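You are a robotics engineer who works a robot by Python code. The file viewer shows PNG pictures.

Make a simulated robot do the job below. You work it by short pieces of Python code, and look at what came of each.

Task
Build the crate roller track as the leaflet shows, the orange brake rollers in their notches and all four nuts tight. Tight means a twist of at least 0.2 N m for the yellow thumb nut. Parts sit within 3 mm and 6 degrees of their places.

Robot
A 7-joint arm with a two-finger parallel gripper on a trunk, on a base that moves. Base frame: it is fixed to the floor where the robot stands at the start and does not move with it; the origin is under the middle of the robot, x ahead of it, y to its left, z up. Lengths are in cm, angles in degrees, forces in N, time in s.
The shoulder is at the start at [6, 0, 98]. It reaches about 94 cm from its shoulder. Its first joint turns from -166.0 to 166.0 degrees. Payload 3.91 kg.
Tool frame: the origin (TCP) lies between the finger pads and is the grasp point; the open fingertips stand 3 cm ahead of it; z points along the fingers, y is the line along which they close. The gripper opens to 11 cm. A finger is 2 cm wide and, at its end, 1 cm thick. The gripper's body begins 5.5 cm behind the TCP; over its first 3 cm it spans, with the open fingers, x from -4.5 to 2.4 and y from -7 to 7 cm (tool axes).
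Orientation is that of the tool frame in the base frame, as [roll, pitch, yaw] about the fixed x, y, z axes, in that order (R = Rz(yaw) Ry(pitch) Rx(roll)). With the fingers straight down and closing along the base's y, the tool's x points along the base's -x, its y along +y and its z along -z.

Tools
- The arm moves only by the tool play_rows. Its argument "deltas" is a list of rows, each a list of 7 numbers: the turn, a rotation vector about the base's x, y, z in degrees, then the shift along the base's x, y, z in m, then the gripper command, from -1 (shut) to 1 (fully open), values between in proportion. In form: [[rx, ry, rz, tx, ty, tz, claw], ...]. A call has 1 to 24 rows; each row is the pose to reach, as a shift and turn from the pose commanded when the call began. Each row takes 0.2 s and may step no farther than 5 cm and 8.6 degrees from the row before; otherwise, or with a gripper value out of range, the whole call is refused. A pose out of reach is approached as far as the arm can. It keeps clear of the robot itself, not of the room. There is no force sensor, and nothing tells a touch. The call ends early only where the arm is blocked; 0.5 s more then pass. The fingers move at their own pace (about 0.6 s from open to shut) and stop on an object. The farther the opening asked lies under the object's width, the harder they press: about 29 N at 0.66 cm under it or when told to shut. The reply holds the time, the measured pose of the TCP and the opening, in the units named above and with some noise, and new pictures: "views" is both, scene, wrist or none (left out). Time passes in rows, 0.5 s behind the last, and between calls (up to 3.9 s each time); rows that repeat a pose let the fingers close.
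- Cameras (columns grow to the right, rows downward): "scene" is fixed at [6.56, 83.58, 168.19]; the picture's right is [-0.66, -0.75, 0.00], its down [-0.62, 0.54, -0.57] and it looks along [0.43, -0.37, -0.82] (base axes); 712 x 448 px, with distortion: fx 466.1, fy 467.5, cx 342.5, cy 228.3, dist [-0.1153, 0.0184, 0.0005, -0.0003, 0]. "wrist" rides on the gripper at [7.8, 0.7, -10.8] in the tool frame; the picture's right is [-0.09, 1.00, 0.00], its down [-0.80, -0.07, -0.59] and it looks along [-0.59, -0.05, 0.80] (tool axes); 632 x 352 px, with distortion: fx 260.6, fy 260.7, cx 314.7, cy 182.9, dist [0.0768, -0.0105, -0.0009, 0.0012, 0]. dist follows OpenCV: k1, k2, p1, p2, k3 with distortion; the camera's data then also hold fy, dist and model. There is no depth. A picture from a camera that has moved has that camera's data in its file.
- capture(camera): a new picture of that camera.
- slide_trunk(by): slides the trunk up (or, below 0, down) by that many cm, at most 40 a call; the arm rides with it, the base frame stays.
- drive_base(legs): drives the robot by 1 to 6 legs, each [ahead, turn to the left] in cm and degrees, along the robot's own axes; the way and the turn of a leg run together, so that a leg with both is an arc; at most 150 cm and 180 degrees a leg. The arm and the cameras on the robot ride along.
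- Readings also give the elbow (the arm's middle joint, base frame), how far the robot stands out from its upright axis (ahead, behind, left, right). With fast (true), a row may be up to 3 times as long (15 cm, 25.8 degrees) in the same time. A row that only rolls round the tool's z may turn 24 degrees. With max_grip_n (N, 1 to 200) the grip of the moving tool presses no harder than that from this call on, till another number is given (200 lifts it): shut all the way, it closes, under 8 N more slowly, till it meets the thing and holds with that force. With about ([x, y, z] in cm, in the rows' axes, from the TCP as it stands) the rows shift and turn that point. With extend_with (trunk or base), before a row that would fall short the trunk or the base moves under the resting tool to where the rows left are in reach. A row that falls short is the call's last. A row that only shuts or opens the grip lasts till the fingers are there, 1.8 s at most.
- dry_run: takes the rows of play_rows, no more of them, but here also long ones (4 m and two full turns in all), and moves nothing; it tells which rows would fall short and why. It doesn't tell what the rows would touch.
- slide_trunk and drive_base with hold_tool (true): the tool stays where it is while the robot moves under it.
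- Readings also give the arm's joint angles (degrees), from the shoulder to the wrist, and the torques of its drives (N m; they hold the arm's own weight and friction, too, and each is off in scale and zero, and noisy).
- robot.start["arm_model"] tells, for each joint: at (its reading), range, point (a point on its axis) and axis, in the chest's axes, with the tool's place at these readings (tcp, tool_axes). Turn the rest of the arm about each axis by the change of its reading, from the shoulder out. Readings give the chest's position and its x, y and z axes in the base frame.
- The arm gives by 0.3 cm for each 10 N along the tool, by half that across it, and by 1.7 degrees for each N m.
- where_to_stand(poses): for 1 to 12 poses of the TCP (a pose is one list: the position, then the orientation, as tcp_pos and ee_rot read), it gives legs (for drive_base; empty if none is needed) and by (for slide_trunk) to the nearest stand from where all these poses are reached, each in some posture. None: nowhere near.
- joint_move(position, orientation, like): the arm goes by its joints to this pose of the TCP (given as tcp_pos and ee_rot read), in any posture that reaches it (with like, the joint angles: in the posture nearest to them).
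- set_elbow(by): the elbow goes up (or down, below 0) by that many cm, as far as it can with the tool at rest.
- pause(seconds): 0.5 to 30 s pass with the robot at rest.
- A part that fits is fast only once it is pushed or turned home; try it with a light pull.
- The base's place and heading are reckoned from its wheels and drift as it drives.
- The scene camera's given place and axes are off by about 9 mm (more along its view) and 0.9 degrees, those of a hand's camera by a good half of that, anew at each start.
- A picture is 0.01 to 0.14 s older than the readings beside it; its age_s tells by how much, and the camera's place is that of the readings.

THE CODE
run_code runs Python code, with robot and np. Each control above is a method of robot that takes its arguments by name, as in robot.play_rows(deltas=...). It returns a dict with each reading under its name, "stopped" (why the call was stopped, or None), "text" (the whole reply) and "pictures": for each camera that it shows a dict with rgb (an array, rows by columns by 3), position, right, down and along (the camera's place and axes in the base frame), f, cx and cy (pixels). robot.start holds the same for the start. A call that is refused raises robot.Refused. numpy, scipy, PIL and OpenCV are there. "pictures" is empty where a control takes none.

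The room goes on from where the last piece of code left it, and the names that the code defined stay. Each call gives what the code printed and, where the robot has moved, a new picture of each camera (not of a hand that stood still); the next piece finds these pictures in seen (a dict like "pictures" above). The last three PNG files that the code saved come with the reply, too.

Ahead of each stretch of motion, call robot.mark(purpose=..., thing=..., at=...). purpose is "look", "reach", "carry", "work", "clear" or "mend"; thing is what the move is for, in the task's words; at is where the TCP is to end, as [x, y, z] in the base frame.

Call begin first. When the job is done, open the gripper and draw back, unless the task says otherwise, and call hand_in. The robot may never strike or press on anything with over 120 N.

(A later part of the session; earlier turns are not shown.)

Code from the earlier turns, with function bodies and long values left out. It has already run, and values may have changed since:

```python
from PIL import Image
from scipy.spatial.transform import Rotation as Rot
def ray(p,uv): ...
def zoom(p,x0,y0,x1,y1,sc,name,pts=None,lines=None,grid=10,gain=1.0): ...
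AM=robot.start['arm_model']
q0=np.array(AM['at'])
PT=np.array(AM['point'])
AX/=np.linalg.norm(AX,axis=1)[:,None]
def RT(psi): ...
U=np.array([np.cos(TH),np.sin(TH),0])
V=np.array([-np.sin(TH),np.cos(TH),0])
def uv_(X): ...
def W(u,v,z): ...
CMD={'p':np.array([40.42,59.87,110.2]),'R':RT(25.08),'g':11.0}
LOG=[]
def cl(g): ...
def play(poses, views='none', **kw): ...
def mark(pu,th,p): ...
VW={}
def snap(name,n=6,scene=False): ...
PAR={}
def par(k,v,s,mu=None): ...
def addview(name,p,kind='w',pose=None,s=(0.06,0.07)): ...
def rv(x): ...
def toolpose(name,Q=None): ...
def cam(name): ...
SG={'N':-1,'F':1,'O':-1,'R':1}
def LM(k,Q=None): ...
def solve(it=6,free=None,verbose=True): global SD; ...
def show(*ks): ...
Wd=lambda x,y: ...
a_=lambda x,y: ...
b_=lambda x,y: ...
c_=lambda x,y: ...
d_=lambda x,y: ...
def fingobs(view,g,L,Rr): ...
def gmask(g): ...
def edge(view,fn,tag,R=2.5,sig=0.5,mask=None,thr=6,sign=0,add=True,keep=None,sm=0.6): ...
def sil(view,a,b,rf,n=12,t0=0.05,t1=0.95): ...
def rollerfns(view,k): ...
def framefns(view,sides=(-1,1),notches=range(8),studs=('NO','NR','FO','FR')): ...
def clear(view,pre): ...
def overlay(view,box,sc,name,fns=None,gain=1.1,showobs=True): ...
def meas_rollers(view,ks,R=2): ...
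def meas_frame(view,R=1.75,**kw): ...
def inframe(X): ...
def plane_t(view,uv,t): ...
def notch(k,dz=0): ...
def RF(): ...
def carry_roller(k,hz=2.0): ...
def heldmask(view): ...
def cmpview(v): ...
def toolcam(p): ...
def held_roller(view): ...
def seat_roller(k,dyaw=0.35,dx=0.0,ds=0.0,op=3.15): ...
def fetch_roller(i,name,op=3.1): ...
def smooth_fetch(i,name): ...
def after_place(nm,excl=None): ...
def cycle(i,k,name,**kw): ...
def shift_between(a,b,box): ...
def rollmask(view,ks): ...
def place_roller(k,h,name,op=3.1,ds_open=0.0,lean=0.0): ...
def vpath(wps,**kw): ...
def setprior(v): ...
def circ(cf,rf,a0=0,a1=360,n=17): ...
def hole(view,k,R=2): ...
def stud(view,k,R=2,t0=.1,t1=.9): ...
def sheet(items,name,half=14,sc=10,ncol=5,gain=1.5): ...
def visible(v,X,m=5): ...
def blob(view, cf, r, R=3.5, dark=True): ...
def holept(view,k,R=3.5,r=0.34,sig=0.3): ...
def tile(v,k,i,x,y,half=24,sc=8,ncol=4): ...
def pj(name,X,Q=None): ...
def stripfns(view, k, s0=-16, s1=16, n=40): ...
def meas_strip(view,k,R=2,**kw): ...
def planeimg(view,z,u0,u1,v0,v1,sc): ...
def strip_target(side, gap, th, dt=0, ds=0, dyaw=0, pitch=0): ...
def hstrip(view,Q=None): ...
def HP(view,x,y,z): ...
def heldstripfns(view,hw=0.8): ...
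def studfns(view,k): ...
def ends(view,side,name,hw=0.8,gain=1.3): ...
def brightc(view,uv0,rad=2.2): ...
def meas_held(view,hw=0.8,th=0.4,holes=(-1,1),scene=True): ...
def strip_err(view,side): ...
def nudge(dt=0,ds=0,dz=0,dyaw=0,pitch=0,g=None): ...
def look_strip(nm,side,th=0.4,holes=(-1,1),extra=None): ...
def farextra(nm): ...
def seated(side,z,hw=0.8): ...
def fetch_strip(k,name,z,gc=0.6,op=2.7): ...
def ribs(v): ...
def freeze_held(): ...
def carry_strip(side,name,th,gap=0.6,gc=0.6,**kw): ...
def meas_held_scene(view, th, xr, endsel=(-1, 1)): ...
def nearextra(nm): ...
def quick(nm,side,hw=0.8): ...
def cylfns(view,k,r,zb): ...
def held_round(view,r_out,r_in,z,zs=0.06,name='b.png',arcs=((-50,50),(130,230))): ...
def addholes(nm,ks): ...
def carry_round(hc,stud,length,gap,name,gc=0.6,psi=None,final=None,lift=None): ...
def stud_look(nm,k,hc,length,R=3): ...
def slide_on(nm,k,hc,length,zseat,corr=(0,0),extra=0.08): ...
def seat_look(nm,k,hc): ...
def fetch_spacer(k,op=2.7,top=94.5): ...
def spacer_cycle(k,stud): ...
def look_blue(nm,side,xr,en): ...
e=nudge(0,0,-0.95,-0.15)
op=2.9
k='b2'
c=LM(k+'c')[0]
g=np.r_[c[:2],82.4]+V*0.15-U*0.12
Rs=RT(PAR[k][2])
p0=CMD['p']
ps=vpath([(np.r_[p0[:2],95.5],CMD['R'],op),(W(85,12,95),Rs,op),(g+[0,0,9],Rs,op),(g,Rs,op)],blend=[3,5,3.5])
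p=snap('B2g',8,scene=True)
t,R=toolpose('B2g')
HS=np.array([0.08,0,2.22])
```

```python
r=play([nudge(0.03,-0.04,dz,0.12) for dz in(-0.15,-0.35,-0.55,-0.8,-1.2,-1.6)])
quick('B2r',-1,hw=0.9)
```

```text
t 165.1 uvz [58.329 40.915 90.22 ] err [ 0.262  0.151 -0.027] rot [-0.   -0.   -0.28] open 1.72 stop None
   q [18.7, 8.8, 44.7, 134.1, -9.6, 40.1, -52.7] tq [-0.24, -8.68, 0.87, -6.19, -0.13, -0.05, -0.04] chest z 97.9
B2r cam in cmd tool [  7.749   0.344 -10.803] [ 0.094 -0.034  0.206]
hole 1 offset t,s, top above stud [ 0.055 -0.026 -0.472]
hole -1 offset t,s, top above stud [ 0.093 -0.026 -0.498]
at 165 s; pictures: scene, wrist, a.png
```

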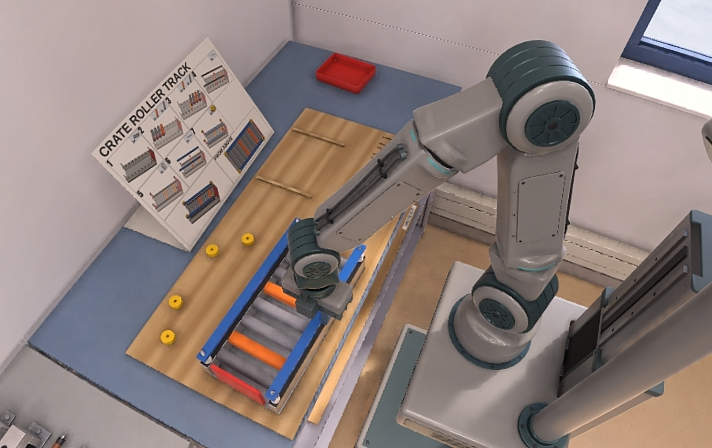

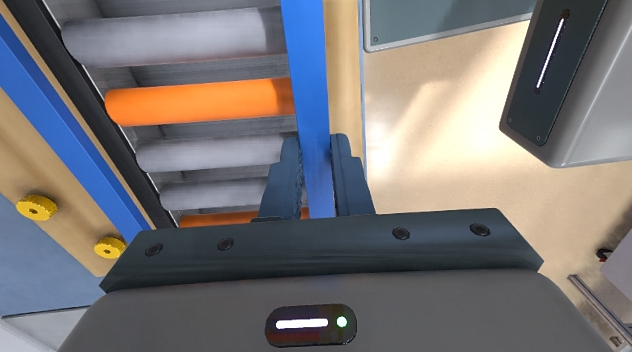

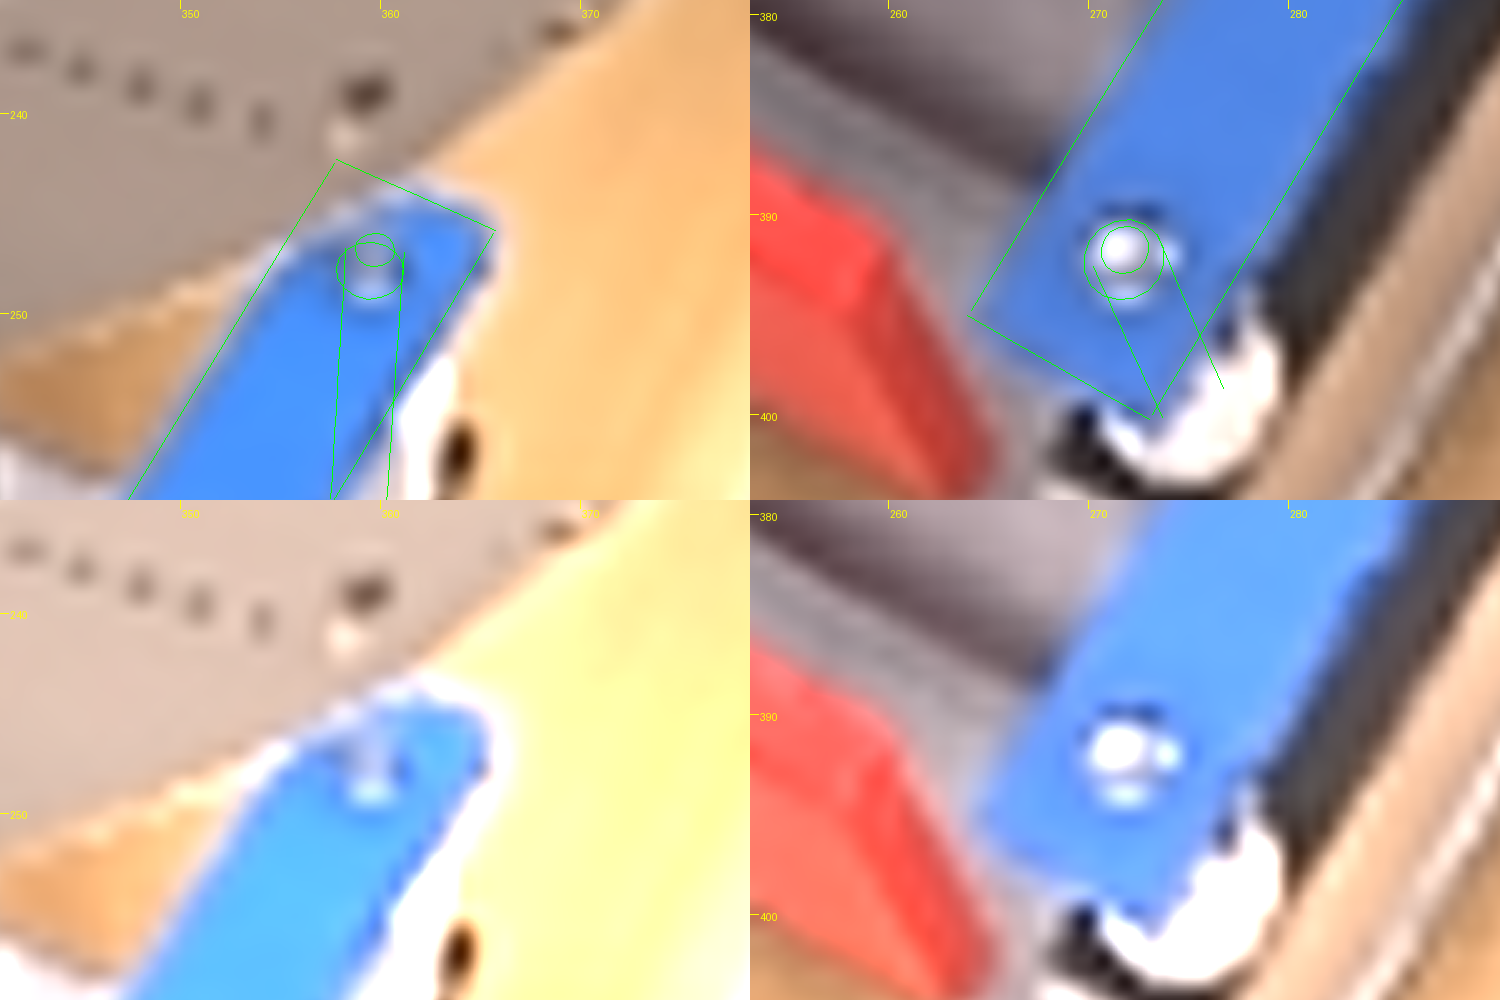

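```python
freeze_held()
e=nudge(-0.03,0,-0.88,0.05)
r=play([nudge(-0.02,0,-0.5,0.03),e,e,(e[0],e[1],3.2)])
p=snap('B2s',6,scene=True); addview('B2s',p); setprior('B2s'); addview('B2s_s',VW['B2s_s'],'s')
overlay('B2s_s',(240,230,380,420),5,'a.png',seated(-1,3.36,0.9),showobs=False,gain=1.1)
solve(3)
def nutfns(k): 
    return [circ(lambda Q:LM(k,Q),lambda Q:1.4,n=33),circ(lambda Q:LM(k,Q)-[0,0,1.0],lambda Q:1.4,n=33),circ(lambda Q:LM(k,Q),lambda Q:0.3),circ(lambda Q:LM(k,Q)-[0,0,1.6],lambda Q:0.7,n=33)]
M=Image.new('RGB',(1500,1000))
for i,(v,k) in enumerate([('sp1g','nut1'),('sp3g','nut1'),('sp2g','nut1'),('sp4g','nut2'),('P3','nut3'),('G4','nut1')]):
    c=pj(v,LM(k))[0]; hh=36
    M.paste(overlay(v,(c[0]-hh,c[1]-hh,c[0]+hh,c[1]+hh),250/hh,None,nutfns(k),showobs=False,gain=1.4),(500*(i%3),500*(i//3)))
M.save('b.png')
for k in('nut1','nut2','nut3','nut4'): print(k,uv_(LM(k)[0]),SD[k])
```

```text
t 166.2 uvz [58.131 40.819 89.3  ] err [ 0.094  0.052 -0.067] rot [-0.106 -0.094  0.17 ] open 3.19 stop None
   q [17.8, 10.0, 44.1, 134.7, -11.4, 38.5, -51.4] tq [0.21, -8.4, 1.25, -6.05, -0.07, 0.0, -0.08] chest z 97.89
B2s cam in cmd tool [  7.654   0.317 -10.793] [ 0.085  0.08  -0.268]
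nut1 [82.837 27.72  80.278] [0.039 0.031]
nut2 [88.549 33.616 80.278] [0.036 0.027]
nut3 [88.569 47.568 80.278] [0.031 0.038]
nut4 [85.422 54.674 80.278] [0.04  0.041]
at 166 s; pictures: scene, wrist, a.png, b.png
```

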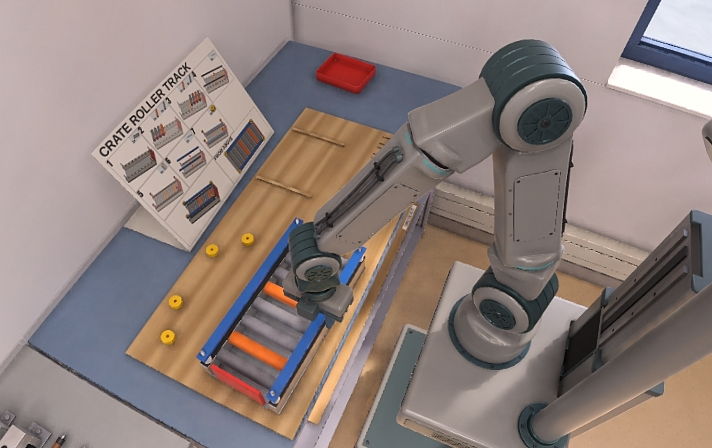

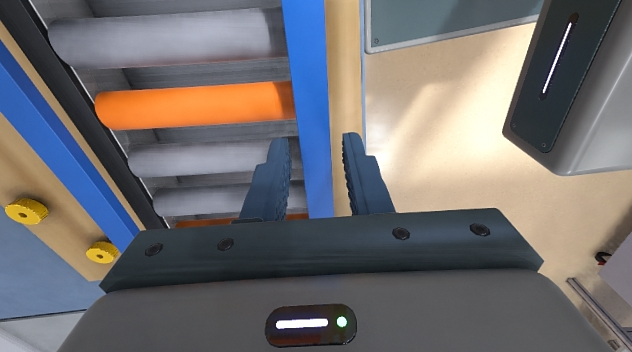

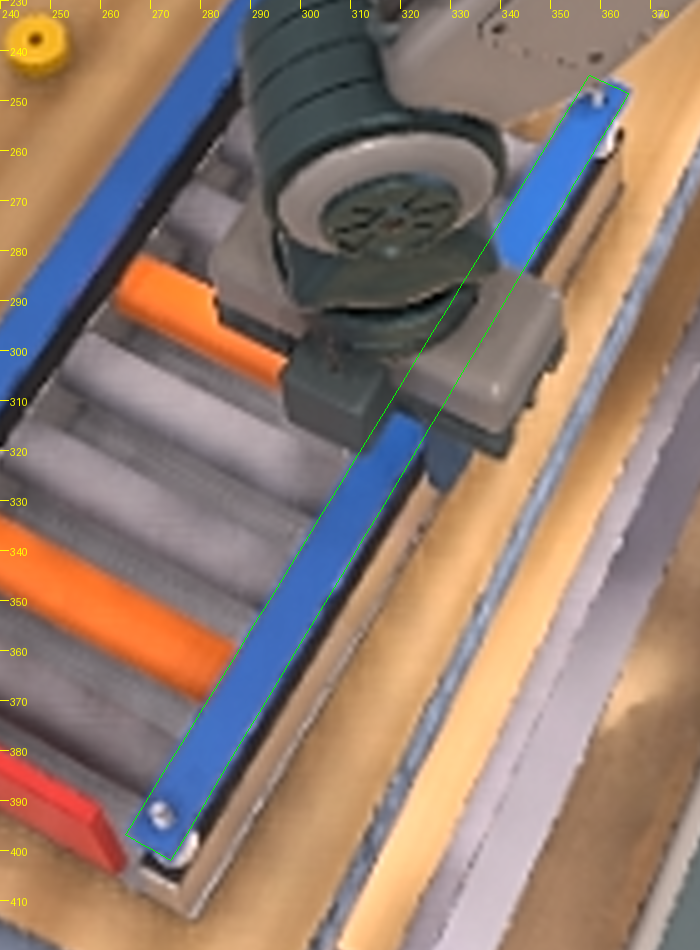

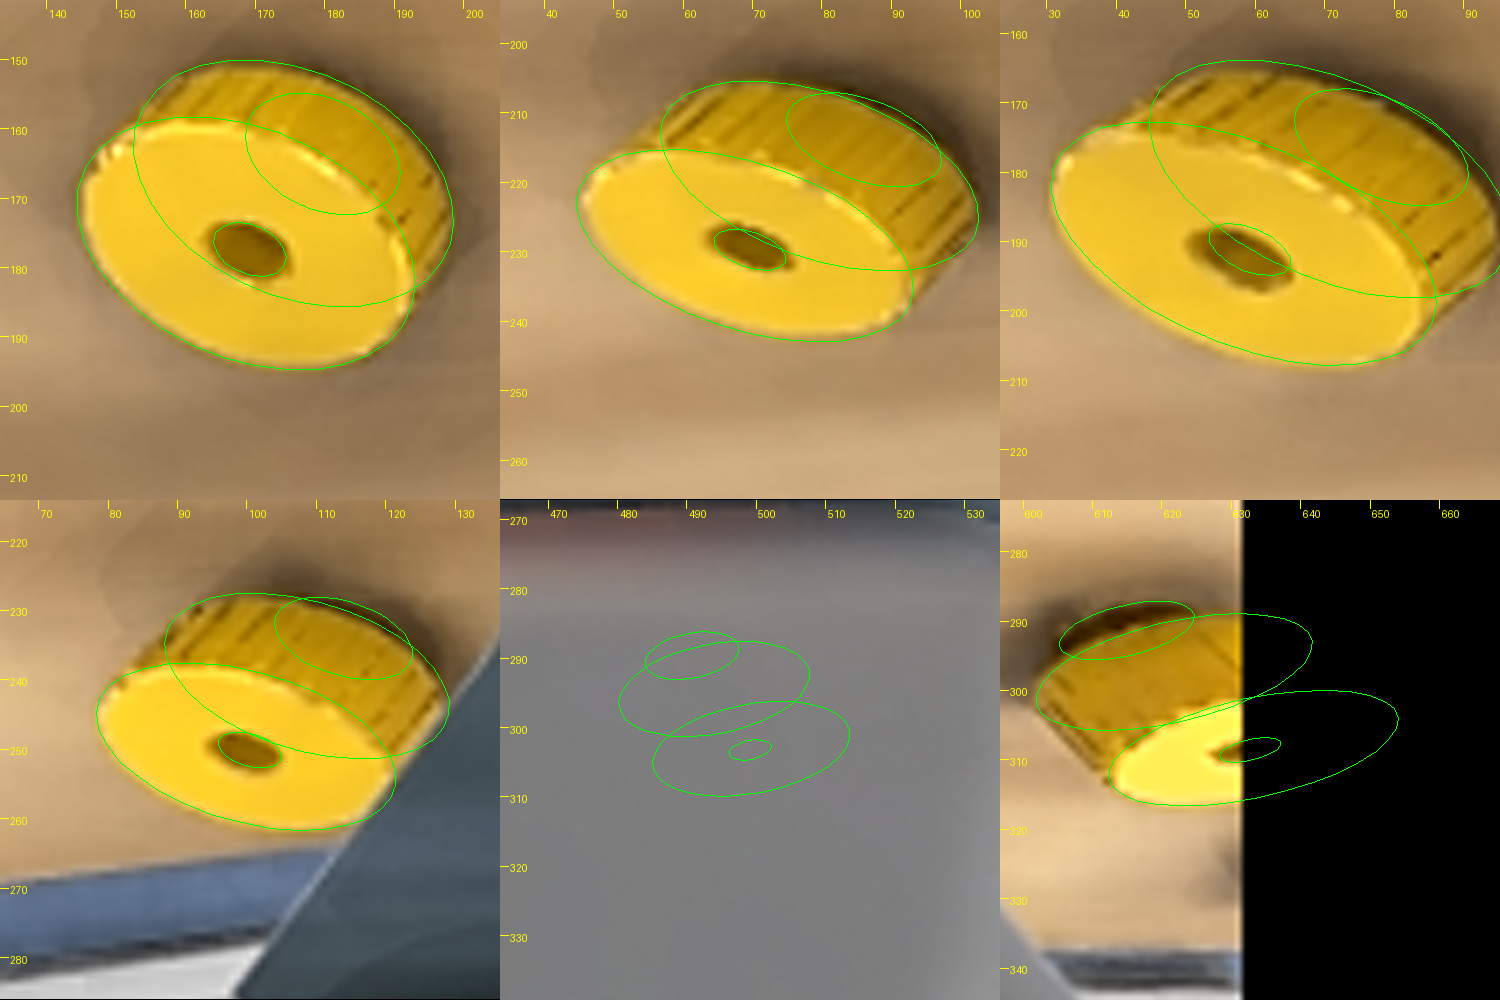

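```python
def psi_of(R): return np.degrees(np.arctan2(-R[1,0],-R[0,0]))
CMD['psi']=float(psi_of(CMD['R'])); print(CMD['psi'],CMD['R'][:,2])
def playy(poses,quiet=False,**kw):
    # poses: (p, psi unwrapped, opening); the tool stays upright
    out=None
    for i in range(0,len(poses),24):
        ch=poses[i:i+24]
        rows=[[0.,0.,float(a-CMD['psi'])]+[float(x) for x in (p-CMD['p'])/100]+[cl(g)] for p,a,g in ch]
        out=robot.play_rows(deltas=rows,views='none',**kw)
        CMD.update(p=np.array(ch[-1][0]),R=RT(ch[-1][1]),g=ch[-1][2],psi=float(ch[-1][1]))
        Rm=Rot.from_euler('xyz',out['ee_rot'],degrees=True).as_matrix()
        e=np.array(out['tcp_pos'])-CMD['p']-(0.17*U+0.04*V); er=np.degrees(Rot.from_matrix(Rm@CMD['R'].T).as_rotvec())
        LOG.append(dict(p=CMD['p'].copy(),R=CMD['R'].copy(),g=CMD['g'],psi=CMD['psi'],r={k:v for k,v in out.items() if k!='pictures'}))
        print('t',out['time_s'],'psi %.1f zcmd %.2f'%(CMD['psi'],CMD['p'][2]),'err',np.round(uv_(e),2),'rot',np.round(uv_(er),2),'open',out['opening'],'stop',out['stopped'])
        print('   q',out['joint angles'],'tq',out['joint torques'])
        if out['stopped']: print(out['text']); break
    return out
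def ypath(wps,start=None,rmax=8.3,**kw):
    st=start or (CMD['p'],CMD['psi'],CMD['g']); sc=0.25
    ps=vpath([(p,RT((a-st[1])*sc),g) for p,a,g in wps],start=(st[0],RT(0),st[2]),rmax=rmax*sc,**kw)
    return [(p,st[1]+psi_of(R)/sc,g) for p,R,g in ps]
NZ=1.85
def fetch_nut(k,psi,op=4.0,top=95.0,first=None):
    g=LM(k)[0]+[0,0,NZ]-0.09*U; p0=CMD['p']; a0=CMD['psi']
    mark('reach','yellow thumb nut',g)
    ps=ypath([(np.r_[p0[:2],top],a0+(first if first is not None else 0),CMD['g']),(np.r_[g[:2],top-2.5],psi-(psi-a0)*.1,op),(g+[0,0,4],psi,op),(g,psi,op)],blend=[2.8,3.5,1]); print(len(ps))
    r=playy(ps+[(g,psi,op),(g,psi,1.8)])
    nm=k+'g'; p=snap(nm,8); addview(nm,p); setprior(nm)
    t,R=toolpose(nm); h0=R.T@(LM(k)[0]-t); print(h0)
    return held_round(nm,1.4,0.32,h0[2],arcs=((-45,45),(135,225)))
hc=fetch_nut('nut1',155)
```

```text
111.12973189371718 [-0. -0. -1.]
14
t 169.9 psi 155.0 zcmd 82.13 err [ 0.01 -0.02 -0.06] rot [-0.13  0.15  0.2 ] open 2.52 stop None
   q [25.5, 46.3, 37.1, 94.3, -34.0, 51.3, -105.0] tq [0.3, -21.22, 4.46, -5.99, -0.08, -0.09, -0.05]
nut1g cam in cmd tool [  7.897   0.421 -10.662] [-0.069  0.102 -0.075]
[-0.001 -0.056  1.798]
held [-0.008 -0.01   1.881] [-0.053  0.025]
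at 170 s; pictures: scene, wrist, b.png
```

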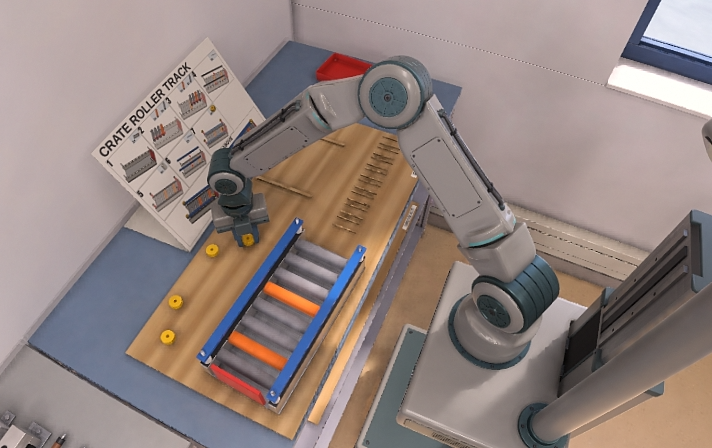

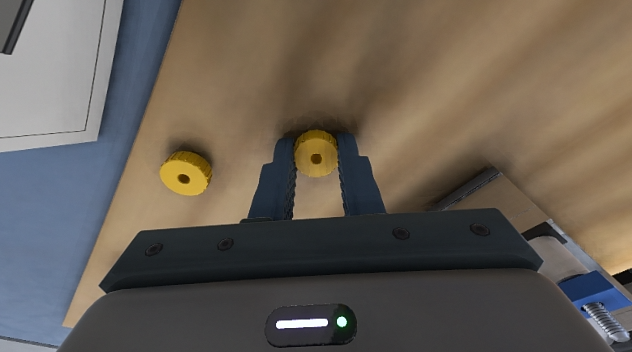

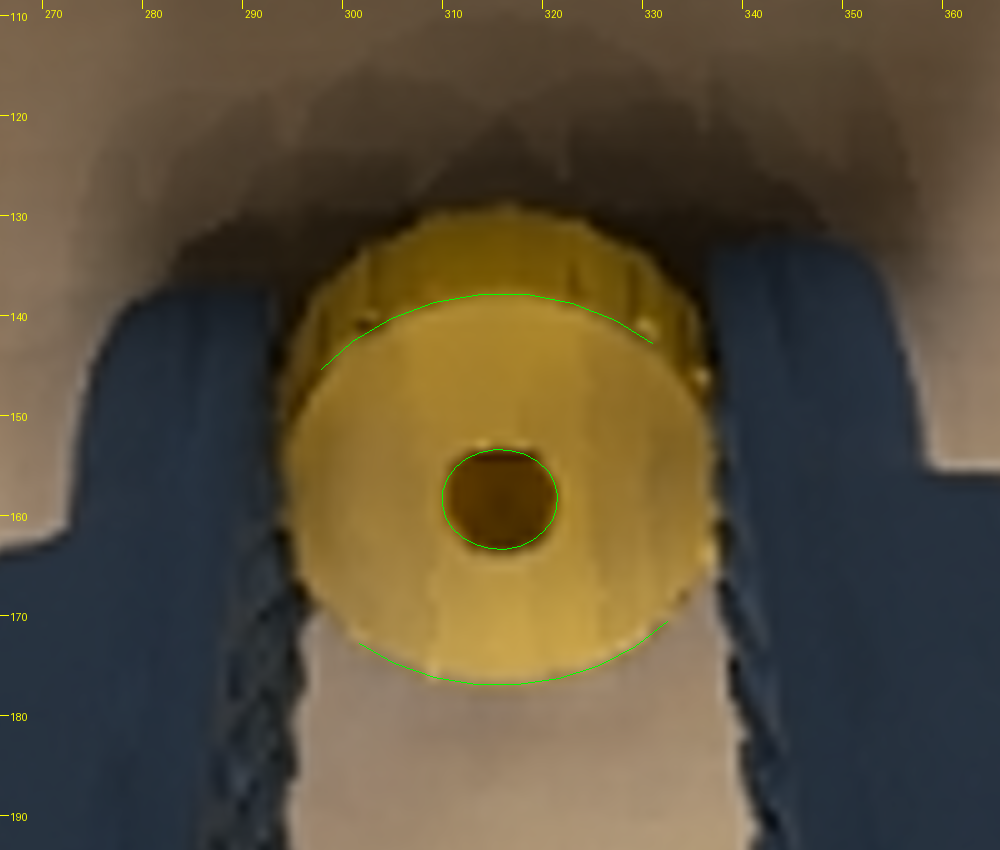

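```python
def carry_nut(hc,stud,psi,gap=3.0):
    R=RT(psi); n=LM(stud+'t')[0]+[0,0,gap+1.6]-R@hc; p0=CMD['p']; a0=CMD['psi']; gc=CMD['g']
    mark('carry','yellow thumb nut onto its stud',n-[0,0,gap]); top=n[2]+0.8
    ps=ypath([(np.r_[p0[:2],top],a0+(psi-a0)*.3,gc),(np.r_[n[:2],top+.4],psi,gc),(n,psi,gc)],blend=[4,1.5],dec=0.5); print(len(ps))
    return playy(ps)
def nut_look(nm,k,hc):
    p=snap(nm,8); addview(nm,p); setprior(nm)
    t,Rt=toolpose(nm); th=np.linspace(0,2*np.pi,25)
    ring=lambda z,r:(lambda Q:toolpose(nm,Q)[0]+(hc+np.c_[r*np.cos(th),r*np.sin(th),z+0*th])@toolpose(nm,Q)[1].T)
    c=pj(nm,LM(k+'t'))[0]; F=[circ(lambda Q:LM(k+'t',Q),lambda Q:0.2)]+sil(nm,lambda Q:LM(k+'t',Q)-[0,0,1.43],lambda Q:LM(k+'t',Q),lambda Q:Q['fd'][3],12,0,1)
    overlay(nm,(c[0]-35,c[1]-28,c[0]+35,c[1]+55),14,'a.png',F+[ring(0,.32)]+seated(SG[k[0]],3.36,0.9),showobs=False,gain=1.2)
    X=t+Rt@(hc+[0,0,1.6]); print('bottom - stud top (frame axes)',inframe(X)-inframe(LM(k+'t')[0]),'stud px',c)
hc=np.array([0.0,-0.01,1.83])
r=carry_nut(hc,'FO',200); nut_look('n1p','FO',hc)
```

```text
11
t 172.4 psi 200.0 zcmd 94.91 err [0.   0.05 0.01] rot [ 0.  0. -0.] open 2.49 stop None
   q [53.8, 26.8, 60.7, 111.2, -27.6, 58.1, -155.3] tq [-0.33, -12.88, 3.62, -6.81, -0.15, -0.11, -0.02]
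n1p cam in cmd tool [  7.988   0.577 -10.979] [-0.023 -0.04  -0.031]
bottom - stud top (frame axes) [0.05  0.024 3.047] stud px [315.667 126.44 ]
at 172 s; pictures: scene, wrist, a.png
```

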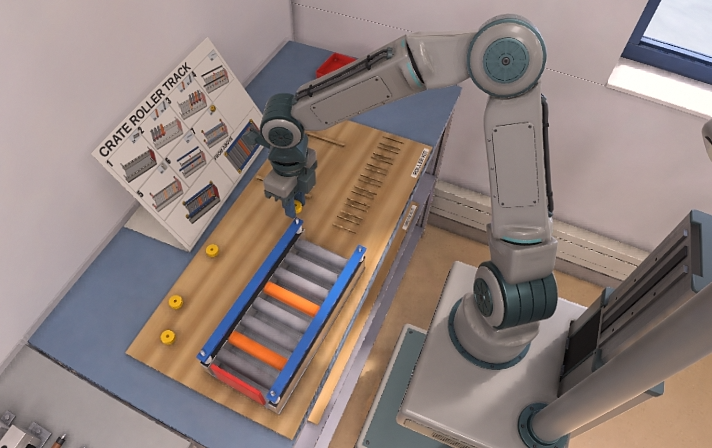

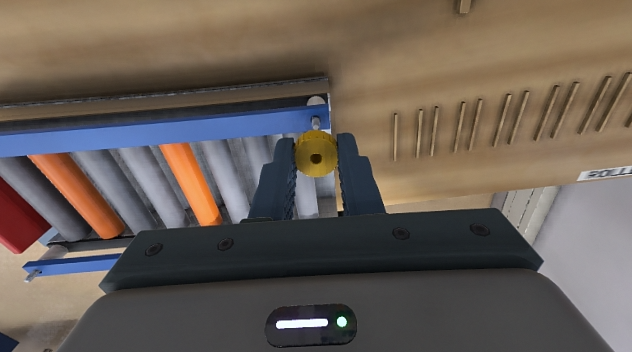

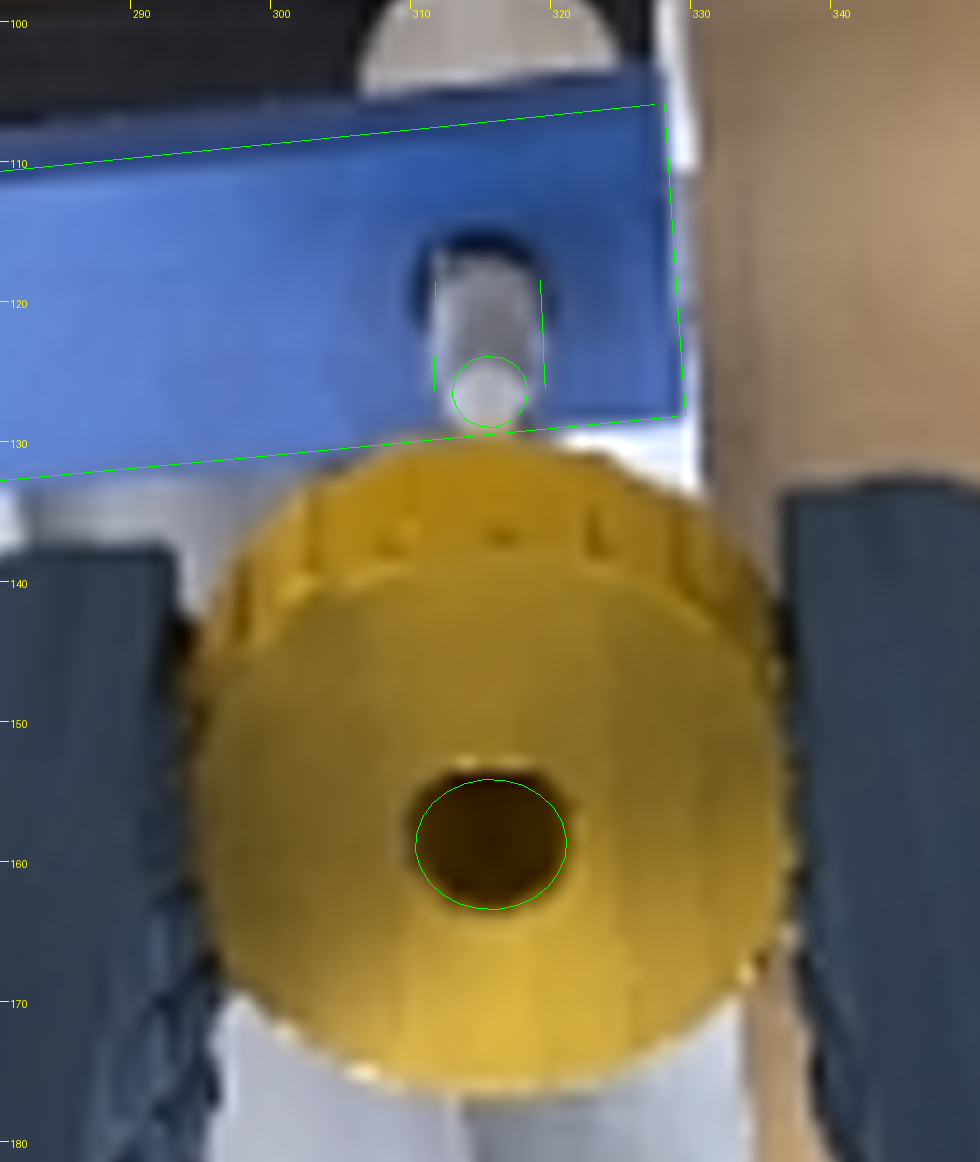

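```python
RZF=rv([0,0,PAR['frame'][2]])
def yn(dt=0,ds=0,dz=0,da=0,g=None): return (CMD['p']+RZF@np.array([dt,ds,dz]),CMD['psi']+da,CMD['g'] if g is None else g)
ZT0=CMD['p'][2]-3.04; print('tcp z at tip contact',ZT0)
r=playy([yn(-0.07,-0.01,dz) for dz in(-0.9,-1.9,-2.6,-2.95,-3.2,-3.35)])
def jac_force(L):
    # external wrench from joint torques, gravity removed by a fitted model
    pass
p=snap('n1q',6,scene=True); addview('n1q',p); setprior('n1q'); addview('n1q_s',VW['n1q_s'],'s')
def nut_state(nm,k,hc,box=(270,110,360,190)):
    th=np.linspace(0,2*np.pi,25); ring=lambda z,r:(lambda Q:toolpose(nm,Q)[0]+(hc+np.c_[r*np.cos(th),r*np.sin(th),z+0*th])@toolpose(nm,Q)[1].T)
    overlay(nm,box,10,'a.png',[ring(0,.32),ring(0,1.34)]+seated(SG[k[0]],3.36,0.9),showobs=False,gain=1.3)
nut_state('n1q','FO',hc)
zoom(VW['n1q_s'],270,190,330,245,16,'b.png')
```

```text
tcp z at tip contact 91.87095668128481
t 173.9 psi 200.0 zcmd 91.56 err [ 0.05 -0.01 -0.09] rot [ 0.   0.  -0.1] open 2.49 stop None
   q [51.3, 29.4, 57.7, 113.7, -31.0, 53.7, -152.5] tq [-0.18, -13.37, 3.99, -6.48, -0.15, -0.08, -0.03]
n1q cam in cmd tool [  8.04    0.644 -10.889] [0.083 0.108 0.105]
at 174 s; pictures: scene, wrist, a.png, b.png
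```

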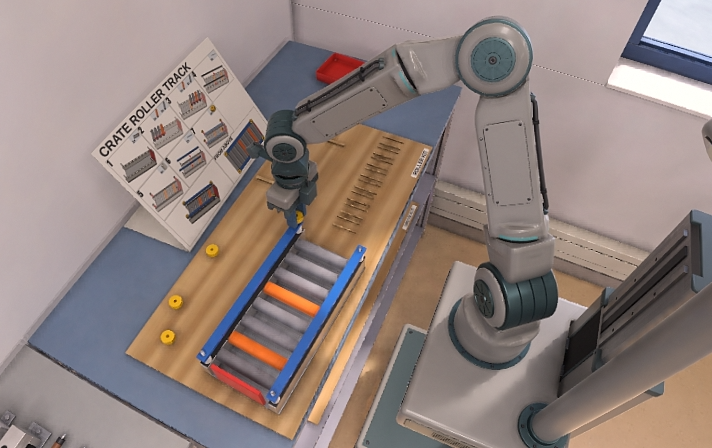

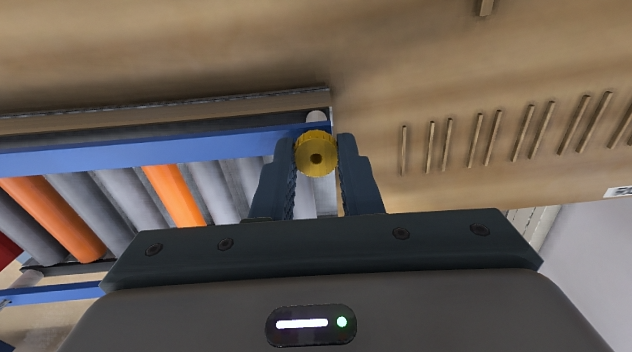

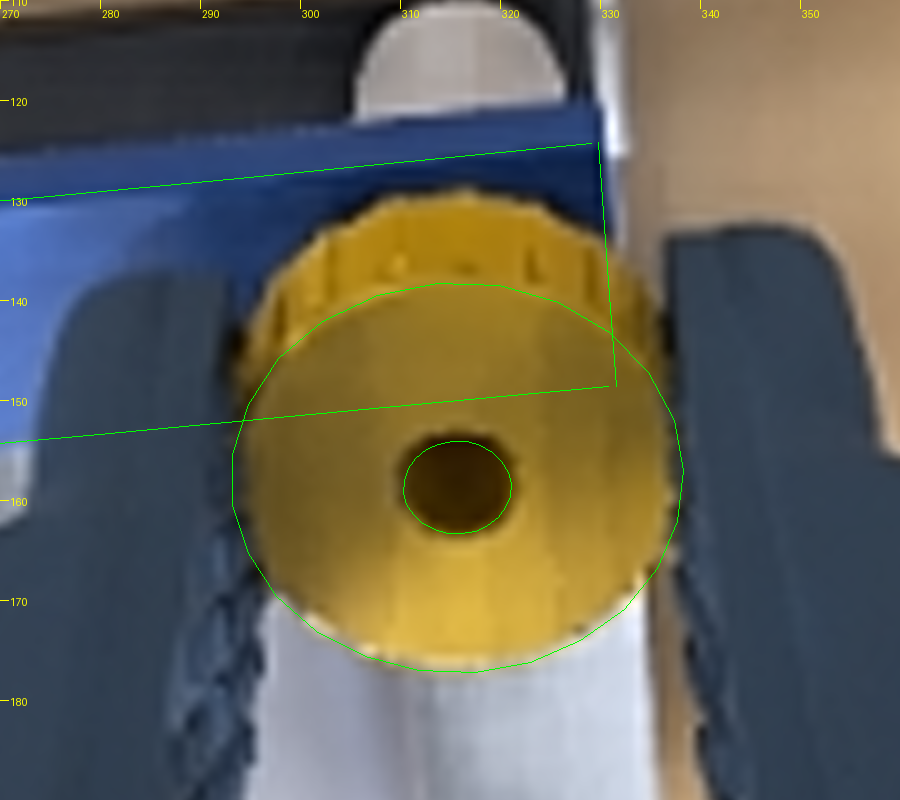

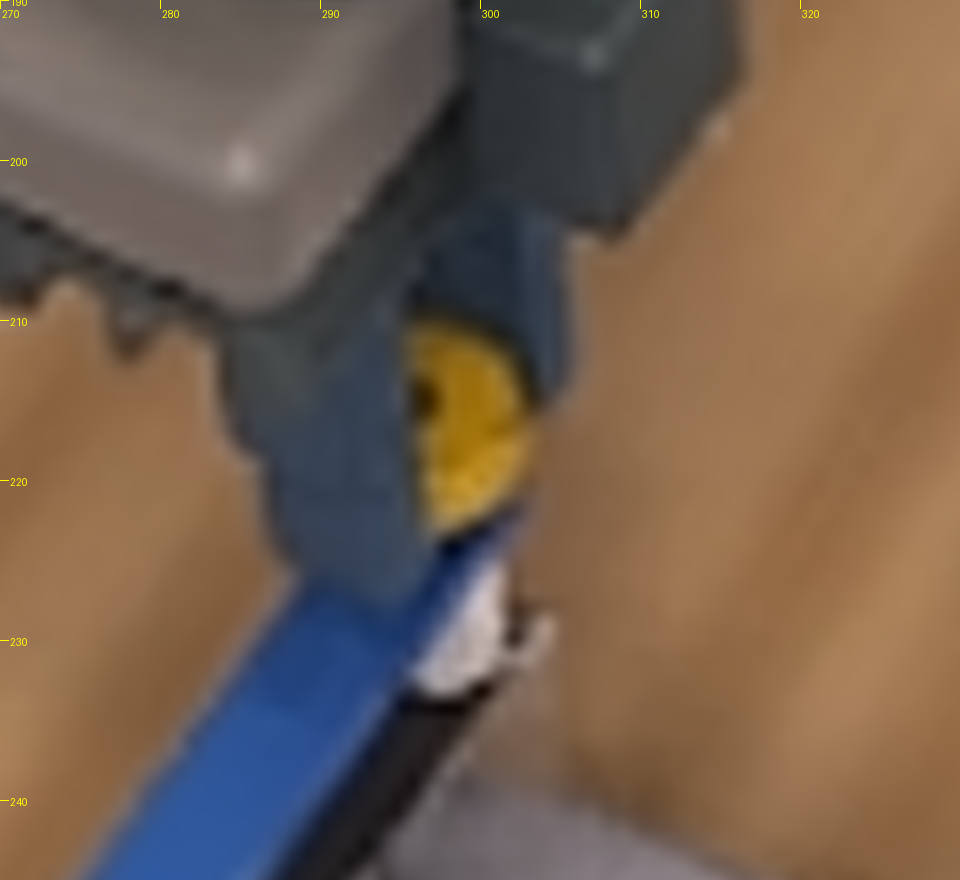

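```python
def chain(q):
    R=np.eye(3);t=np.zeros(3);out=[]
    for i in range(7):
        pt=R@PT[i]+t; ax=R@AX[i]
        Ri=Rot.from_rotvec(AX[i]*np.radians(q[i]-q0[i])).as_matrix(); t=t+R@(PT[i]-Ri@PT[i]); R=R@Ri
        out.append((pt/100,ax,R.copy()))
    return out,(R@np.array(AM['tcp'])+t)/100
def regr(q):
    ch,_=chain(q); Y=np.zeros((7,28)); up=np.array([0,0,9.81])
    for j in range(7):
        for i in range(j,7):
            w=np.cross(up,ch[j][1])   # tau = ax . (r x up) = r . (up x ax)
            Y[j,4*i]=(ch[i][0]-ch[j][0])@w; Y[j,4*i+1:4*i+4]=0.1*ch[i][2].T@w
    return Y
def fitgrav(Ls):
    Ys=np.array([regr(L['r']['joint angles']) for L in Ls]); T=np.array([L['r']['joint torques'] for L in Ls]); sg=np.array([.45,.5,.3,.35,.06,.1,.03]); sc=np.ones(7); of=np.zeros(7)
    for it in range(30):
        A_=np.concatenate([Ys[:,j]*sc[j]/sg[j] for j in range(7)]+[np.eye(28)/2]); b=np.concatenate([(T[:,j]-of[j])/sg[j] for j in range(7)]+[np.tile([1.0,0,0,0],7)/2])
        th=np.linalg.lstsq(A_,b,rcond=None)[0]; M=Ys@th
        for j in range(7):
            x=np.linalg.lstsq(np.r_[np.c_[M[:,j],np.ones(len(M))]/sg[j],[[1/.05,0],[0,1/.3]]],np.r_[T[:,j]/sg[j],1/.05,0],rcond=None)[0]; sc[j],of[j]=x
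    res=T-(M*sc+of); print('sc',sc,'of',of,'res',res.std(0)); return th,sc,of,res.std(0),res
GM=fitgrav([L for L in LOG[:-1]])
def wrench(L=None):
    L=L or LOG[-1]; q=L['r']['joint angles']; th,sc,of,sd,_=GM
    d=(np.array(L['r']['joint torques'])-of)/sc-regr(q)@th; ch,tcp=chain(q); tip=tcp-[0,0,0.028]
    J=np.array([np.r_[np.cross(a,tip-p),a] for p,a,_ in ch]); pr=np.array([4,4,30,.15,.15,3])
    x=np.linalg.lstsq(np.r_[-J/sd[:,None],np.diag(1/pr)],np.r_[d/sd,np.zeros(6)],rcond=None)[0]
    print('   force on the hand',np.round(x[:3],1),'moment',np.round(x[3:],2),'j7 %.2f'%d[6]); return x
for L in LOG[-6:]: wrench(L)
```

```text
sc [1.    0.997 1.025 0.989 1.005 0.989 1.001] of [ 0.002 -0.031  0.168 -0.031 -0.068 -0.001 -0.055] res [0.428 0.509 0.237 0.32  0.072 0.124 0.029]
   force on the hand [ 0.1  0.2 -0. ] moment [-0.04 -0.    0.01] j7 0.01
   force on the hand [ 0.1  0.2 -0.1] moment [-0.01  0.02  0.02] j7 0.02
   force on the hand [ 0.3 -0.1  0.2] moment [-0.03 -0.04 -0.02] j7 -0.02
   force on the hand [ 0.6  0.2 -0.8] moment [-0.05  0.04  0.01] j7 0.01
   force on the hand [-0.   0.3  0.5] moment [0.05 0.   0.03] j7 0.04
   force on the hand [0.  0.2 0.3] moment [ 0.05 -0.01  0.02] j7 0.03
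at 174 s; pictures: none, as the robot has not moved
```

```python
mark('work','yellow thumb nut, far stud at the open end',CMD['p']-[0,0,1.1])
r=playy([yn(0,0,dz) for dz in(-0.2,-0.4)]); wrench()
p=snap('n1r',6); addview('n1r',p); setprior('n1r'); nut_state('n1r','FO',hc)
```

```text
t 174.7 psi 200.0 zcmd 91.16 err [-0.05  0.03 -0.  ] rot [ 0.   0.  -0.1] open 2.49 stop None
   q [51.0, 29.8, 57.3, 113.9, -31.4, 53.3, -152.2] tq [-0.13, -13.66, 4.12, -6.52, -0.1, -0.04, -0.03]
   force on the hand [ 0.2  0.2 -0.4] moment [ 0.03 -0.01  0.02] j7 0.03
n1r cam in cmd tool [  8.152   0.717 -10.819] [-0.041  0.002  0.217]
at 175 s; pictures: scene, wrist, a.png
```

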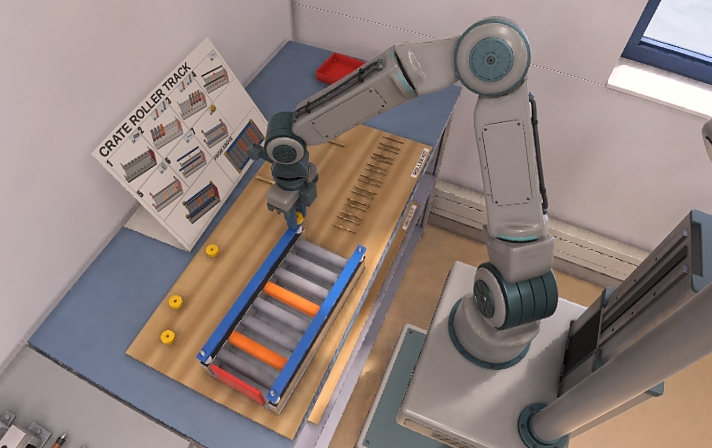

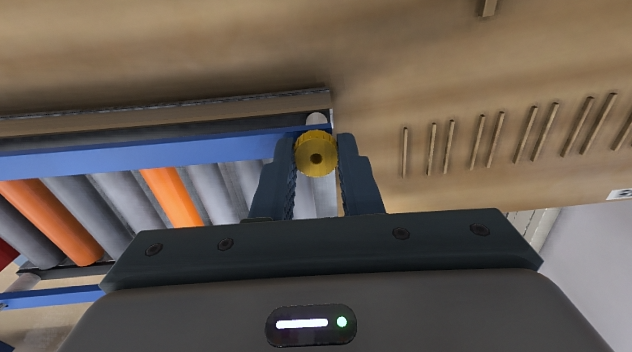

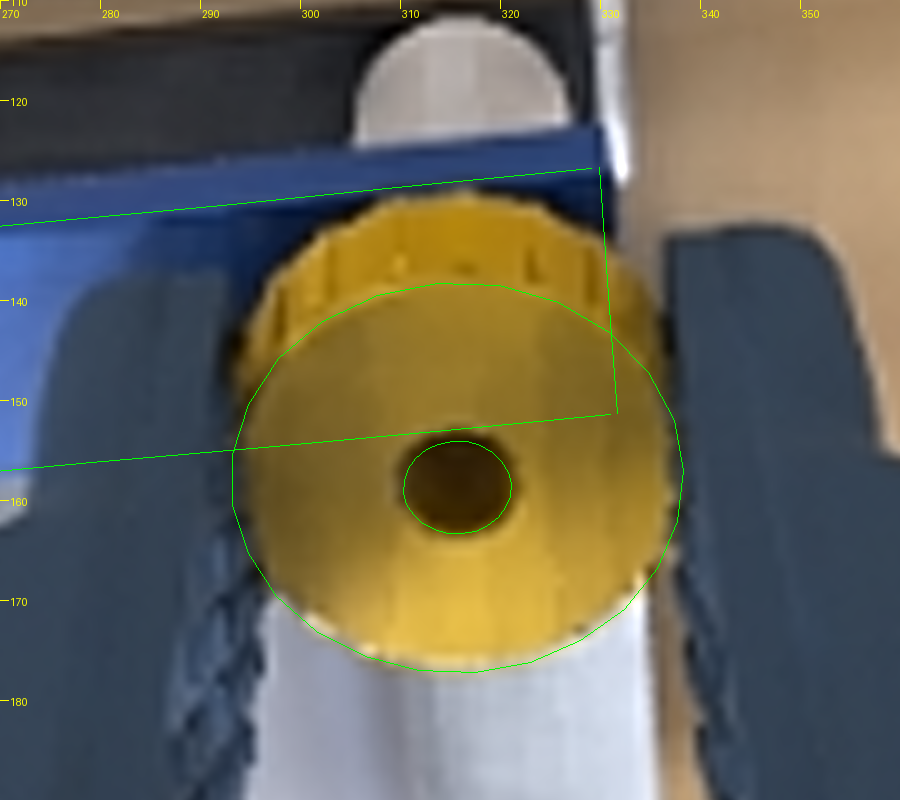

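```python
r=playy([yn(0,0,dz) for dz in(-0.2,-0.4)]); wrench()
p=snap('n1s',6); addview('n1s',p); setprior('n1s'); nut_state('n1s','FO',hc)
```

```text
t 175.3 psi 200.0 zcmd 90.76 err [-0.07 -0.04  0.18] rot [ 0.   0.  -0.1] open 2.4 stop None
   q [50.7, 30.0, 57.1, 114.0, -31.7, 53.2, -152.0] tq [-0.86, -11.39, 3.52, -6.04, -0.16, -0.61, 0.0]
   force on the hand [-2.6 -0.5  6.2] moment [ 0.05 -0.05  0.05] j7 0.06
n1s cam in cmd tool [  8.087   0.544 -11.029] [0.042 0.045 0.128]
at 175 s; pictures: scene, wrist, a.png
```

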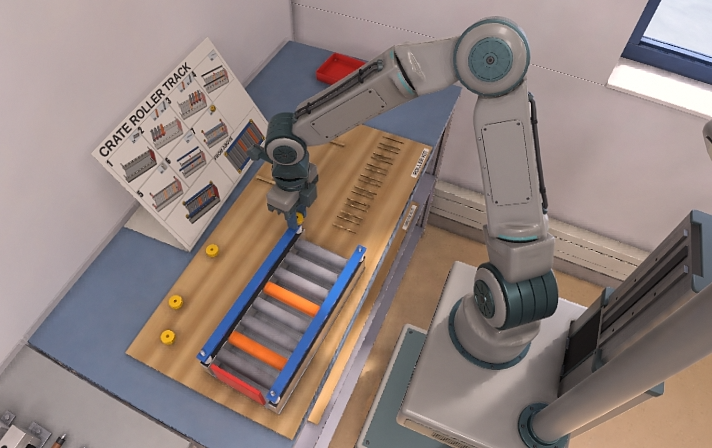

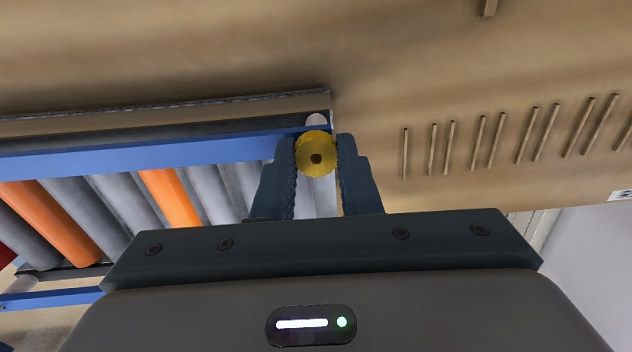

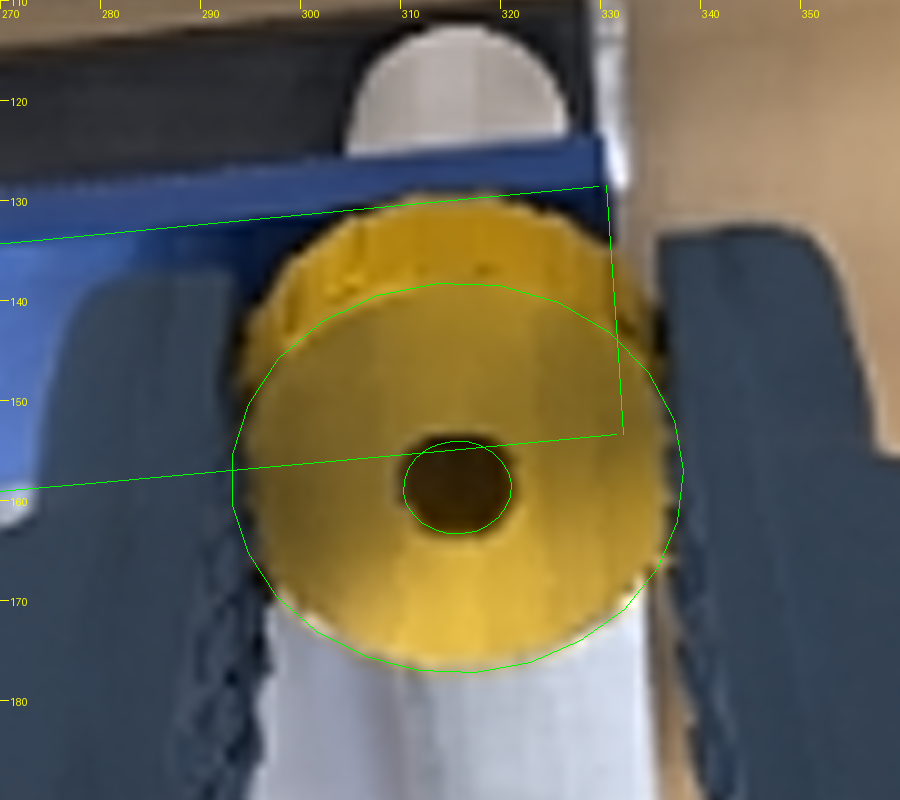

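```python
def turn(da,dz=0.0,g=None,start=None,dxy=(0,0),step=23.5):
    p0,a0,g0=start or (CMD['p'],CMD['psi'],CMD['g']); g=g0 if g is None else g
    n=int(np.ceil(abs(da)/step+0.8)); w=np.ones(n); 
    if n>2: w[0]=w[-1]=0.6
    f=np.cumsum(w)/w.sum()
    return [(p0+np.array([dxy[0],dxy[1],dz])*x,a0+da*x,g) for x in f]
try:
    r=playy(turn(-310,-0.08,dxy=(-0.03,0))); wrench()
    p=snap('n1t',6); addview('n1t',p); setprior('n1t'); nut_state('n1t','FO',hc)
except robot.Refused as e: print('refused',e)
```

```text
t 178.7 psi -110.0 zcmd 90.68 err [-0.07 -0.09  0.24] rot [-0.28 -0.    0.1 ] open 2.4 stop None
   q [-4.2, 19.6, -11.5, 114.0, 5.0, 46.9, 124.9] tq [-1.14, -12.97, 0.33, -4.96, 0.34, 0.2, -0.01]
   force on the hand [ 1.2 -2.2  4.5] moment [0.02 0.05 0.04] j7 0.05
n1t cam in cmd tool [  8.023   0.98  -10.959] [-0.113 -0.033 -0.003]
at 179 s; pictures: scene, wrist, a.png
```

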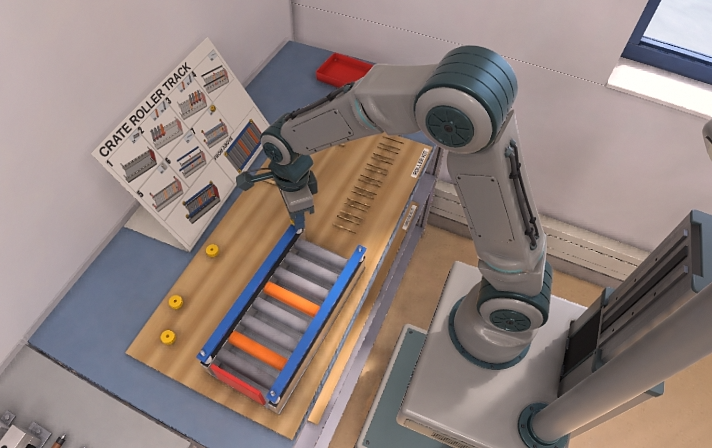

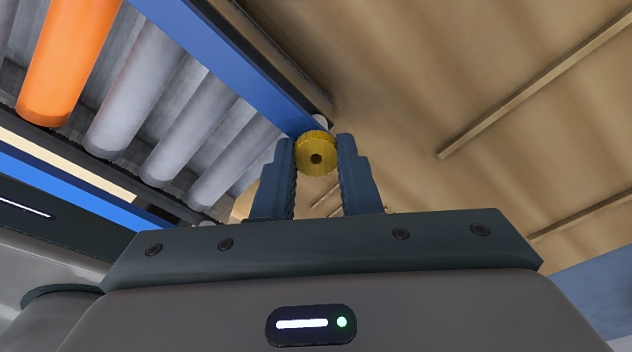

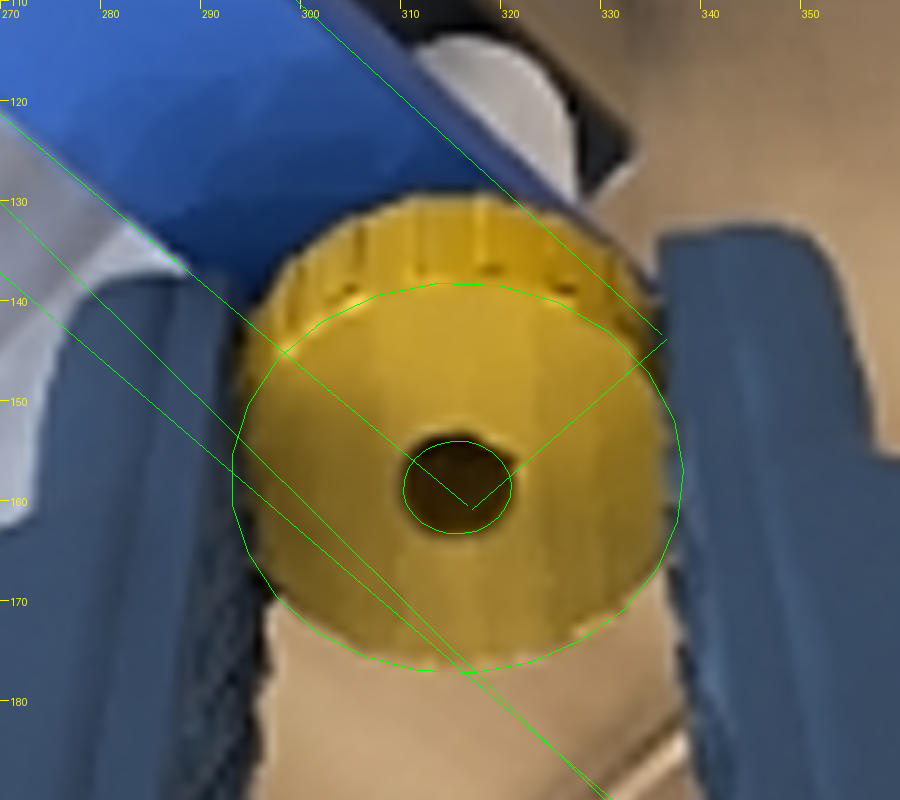

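```python
GO,GC=3.6,2.0
def rewind(da,dz=0.0,dxy=(0,0),gc=GC):
    p0,a0,_=CMD['p'],CMD['psi'],CMD['g']
    ps=[(p0,a0,GO)]+turn(da,dz,g=GO,dxy=dxy)
    return playy(ps+[(ps[-1][0],ps[-1][1],GO),(ps[-1][0],ps[-1][1],gc)])
def dry(ps):
    rows=[[0.,0.,float(a-CMD['psi'])]+[float(x) for x in (p-CMD['p'])/100]+[cl(g)] for p,a,g in ps]
    print(robot.dry_run(deltas=rows)['text'])
dry(turn(315))
r=rewind(315,dz=0.2,dxy=(0.01,0)); wrench()
p=snap('n1u',6); addview('n1u',p); setprior('n1u'); nut_state('n1u','FO',hc)
def nut_height(nm,k):
    # the nut is on the stud's axis: its height follows from where its hole shows
    t,R=toolpose(nm); c0=lambda Q:(t+R@np.array([0,0,1.85]))[None]
    uv,d=blob(nm,c0,0.33,R=6); o,dr=ray(cam(nm),uv); S=LM(k)[0]
    a=((S-o)[:2]@dr[:2])/(dr[:2]@dr[:2]); X=o+a*dr
    print('   hole px',uv,'nut top above frame %.2f'%(X[2]-PAR['zt'][0]),'side miss %.2f'%np.linalg.norm((X-S)[:2]),'tcp z %.2f'%t[2]); return X[2]
for v in('n1r','n1s','n1t','n1u'): nut_height(v,'FO')
```

```text
every row is in reach
t 183.3 psi 205.0 zcmd 90.88 err [-0.04 -0.06 -0.13] rot [-0.2 -0.  -0.1] open 2.43 stop None
   q [51.2, 30.5, 57.9, 114.1, -32.7, 53.4, -156.0] tq [-0.24, -14.06, 3.76, -6.46, -0.07, -0.09, -0.02]
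   force on the hand [0.1 0.5 0.1] moment [-0.04 -0.01  0.04] j7 0.04
n1u cam in cmd tool [  8.005   0.616 -10.799] [-0.197 -0.056  0.212]
   hole px [315.921 158.461] nut top above frame 5.57 side miss 0.01 tcp z 91.16
   hole px [315.871 158.561] nut top above frame 5.31 side miss 0.02 tcp z 90.86
   hole px [315.671 158.311] nut top above frame 5.26 side miss 0.03 tcp z 90.78
   hole px [315.871 159.636] nut top above frame 5.48 side miss 0.00 tcp z 90.85
at 183 s; pictures: scene, wrist, a.png
```

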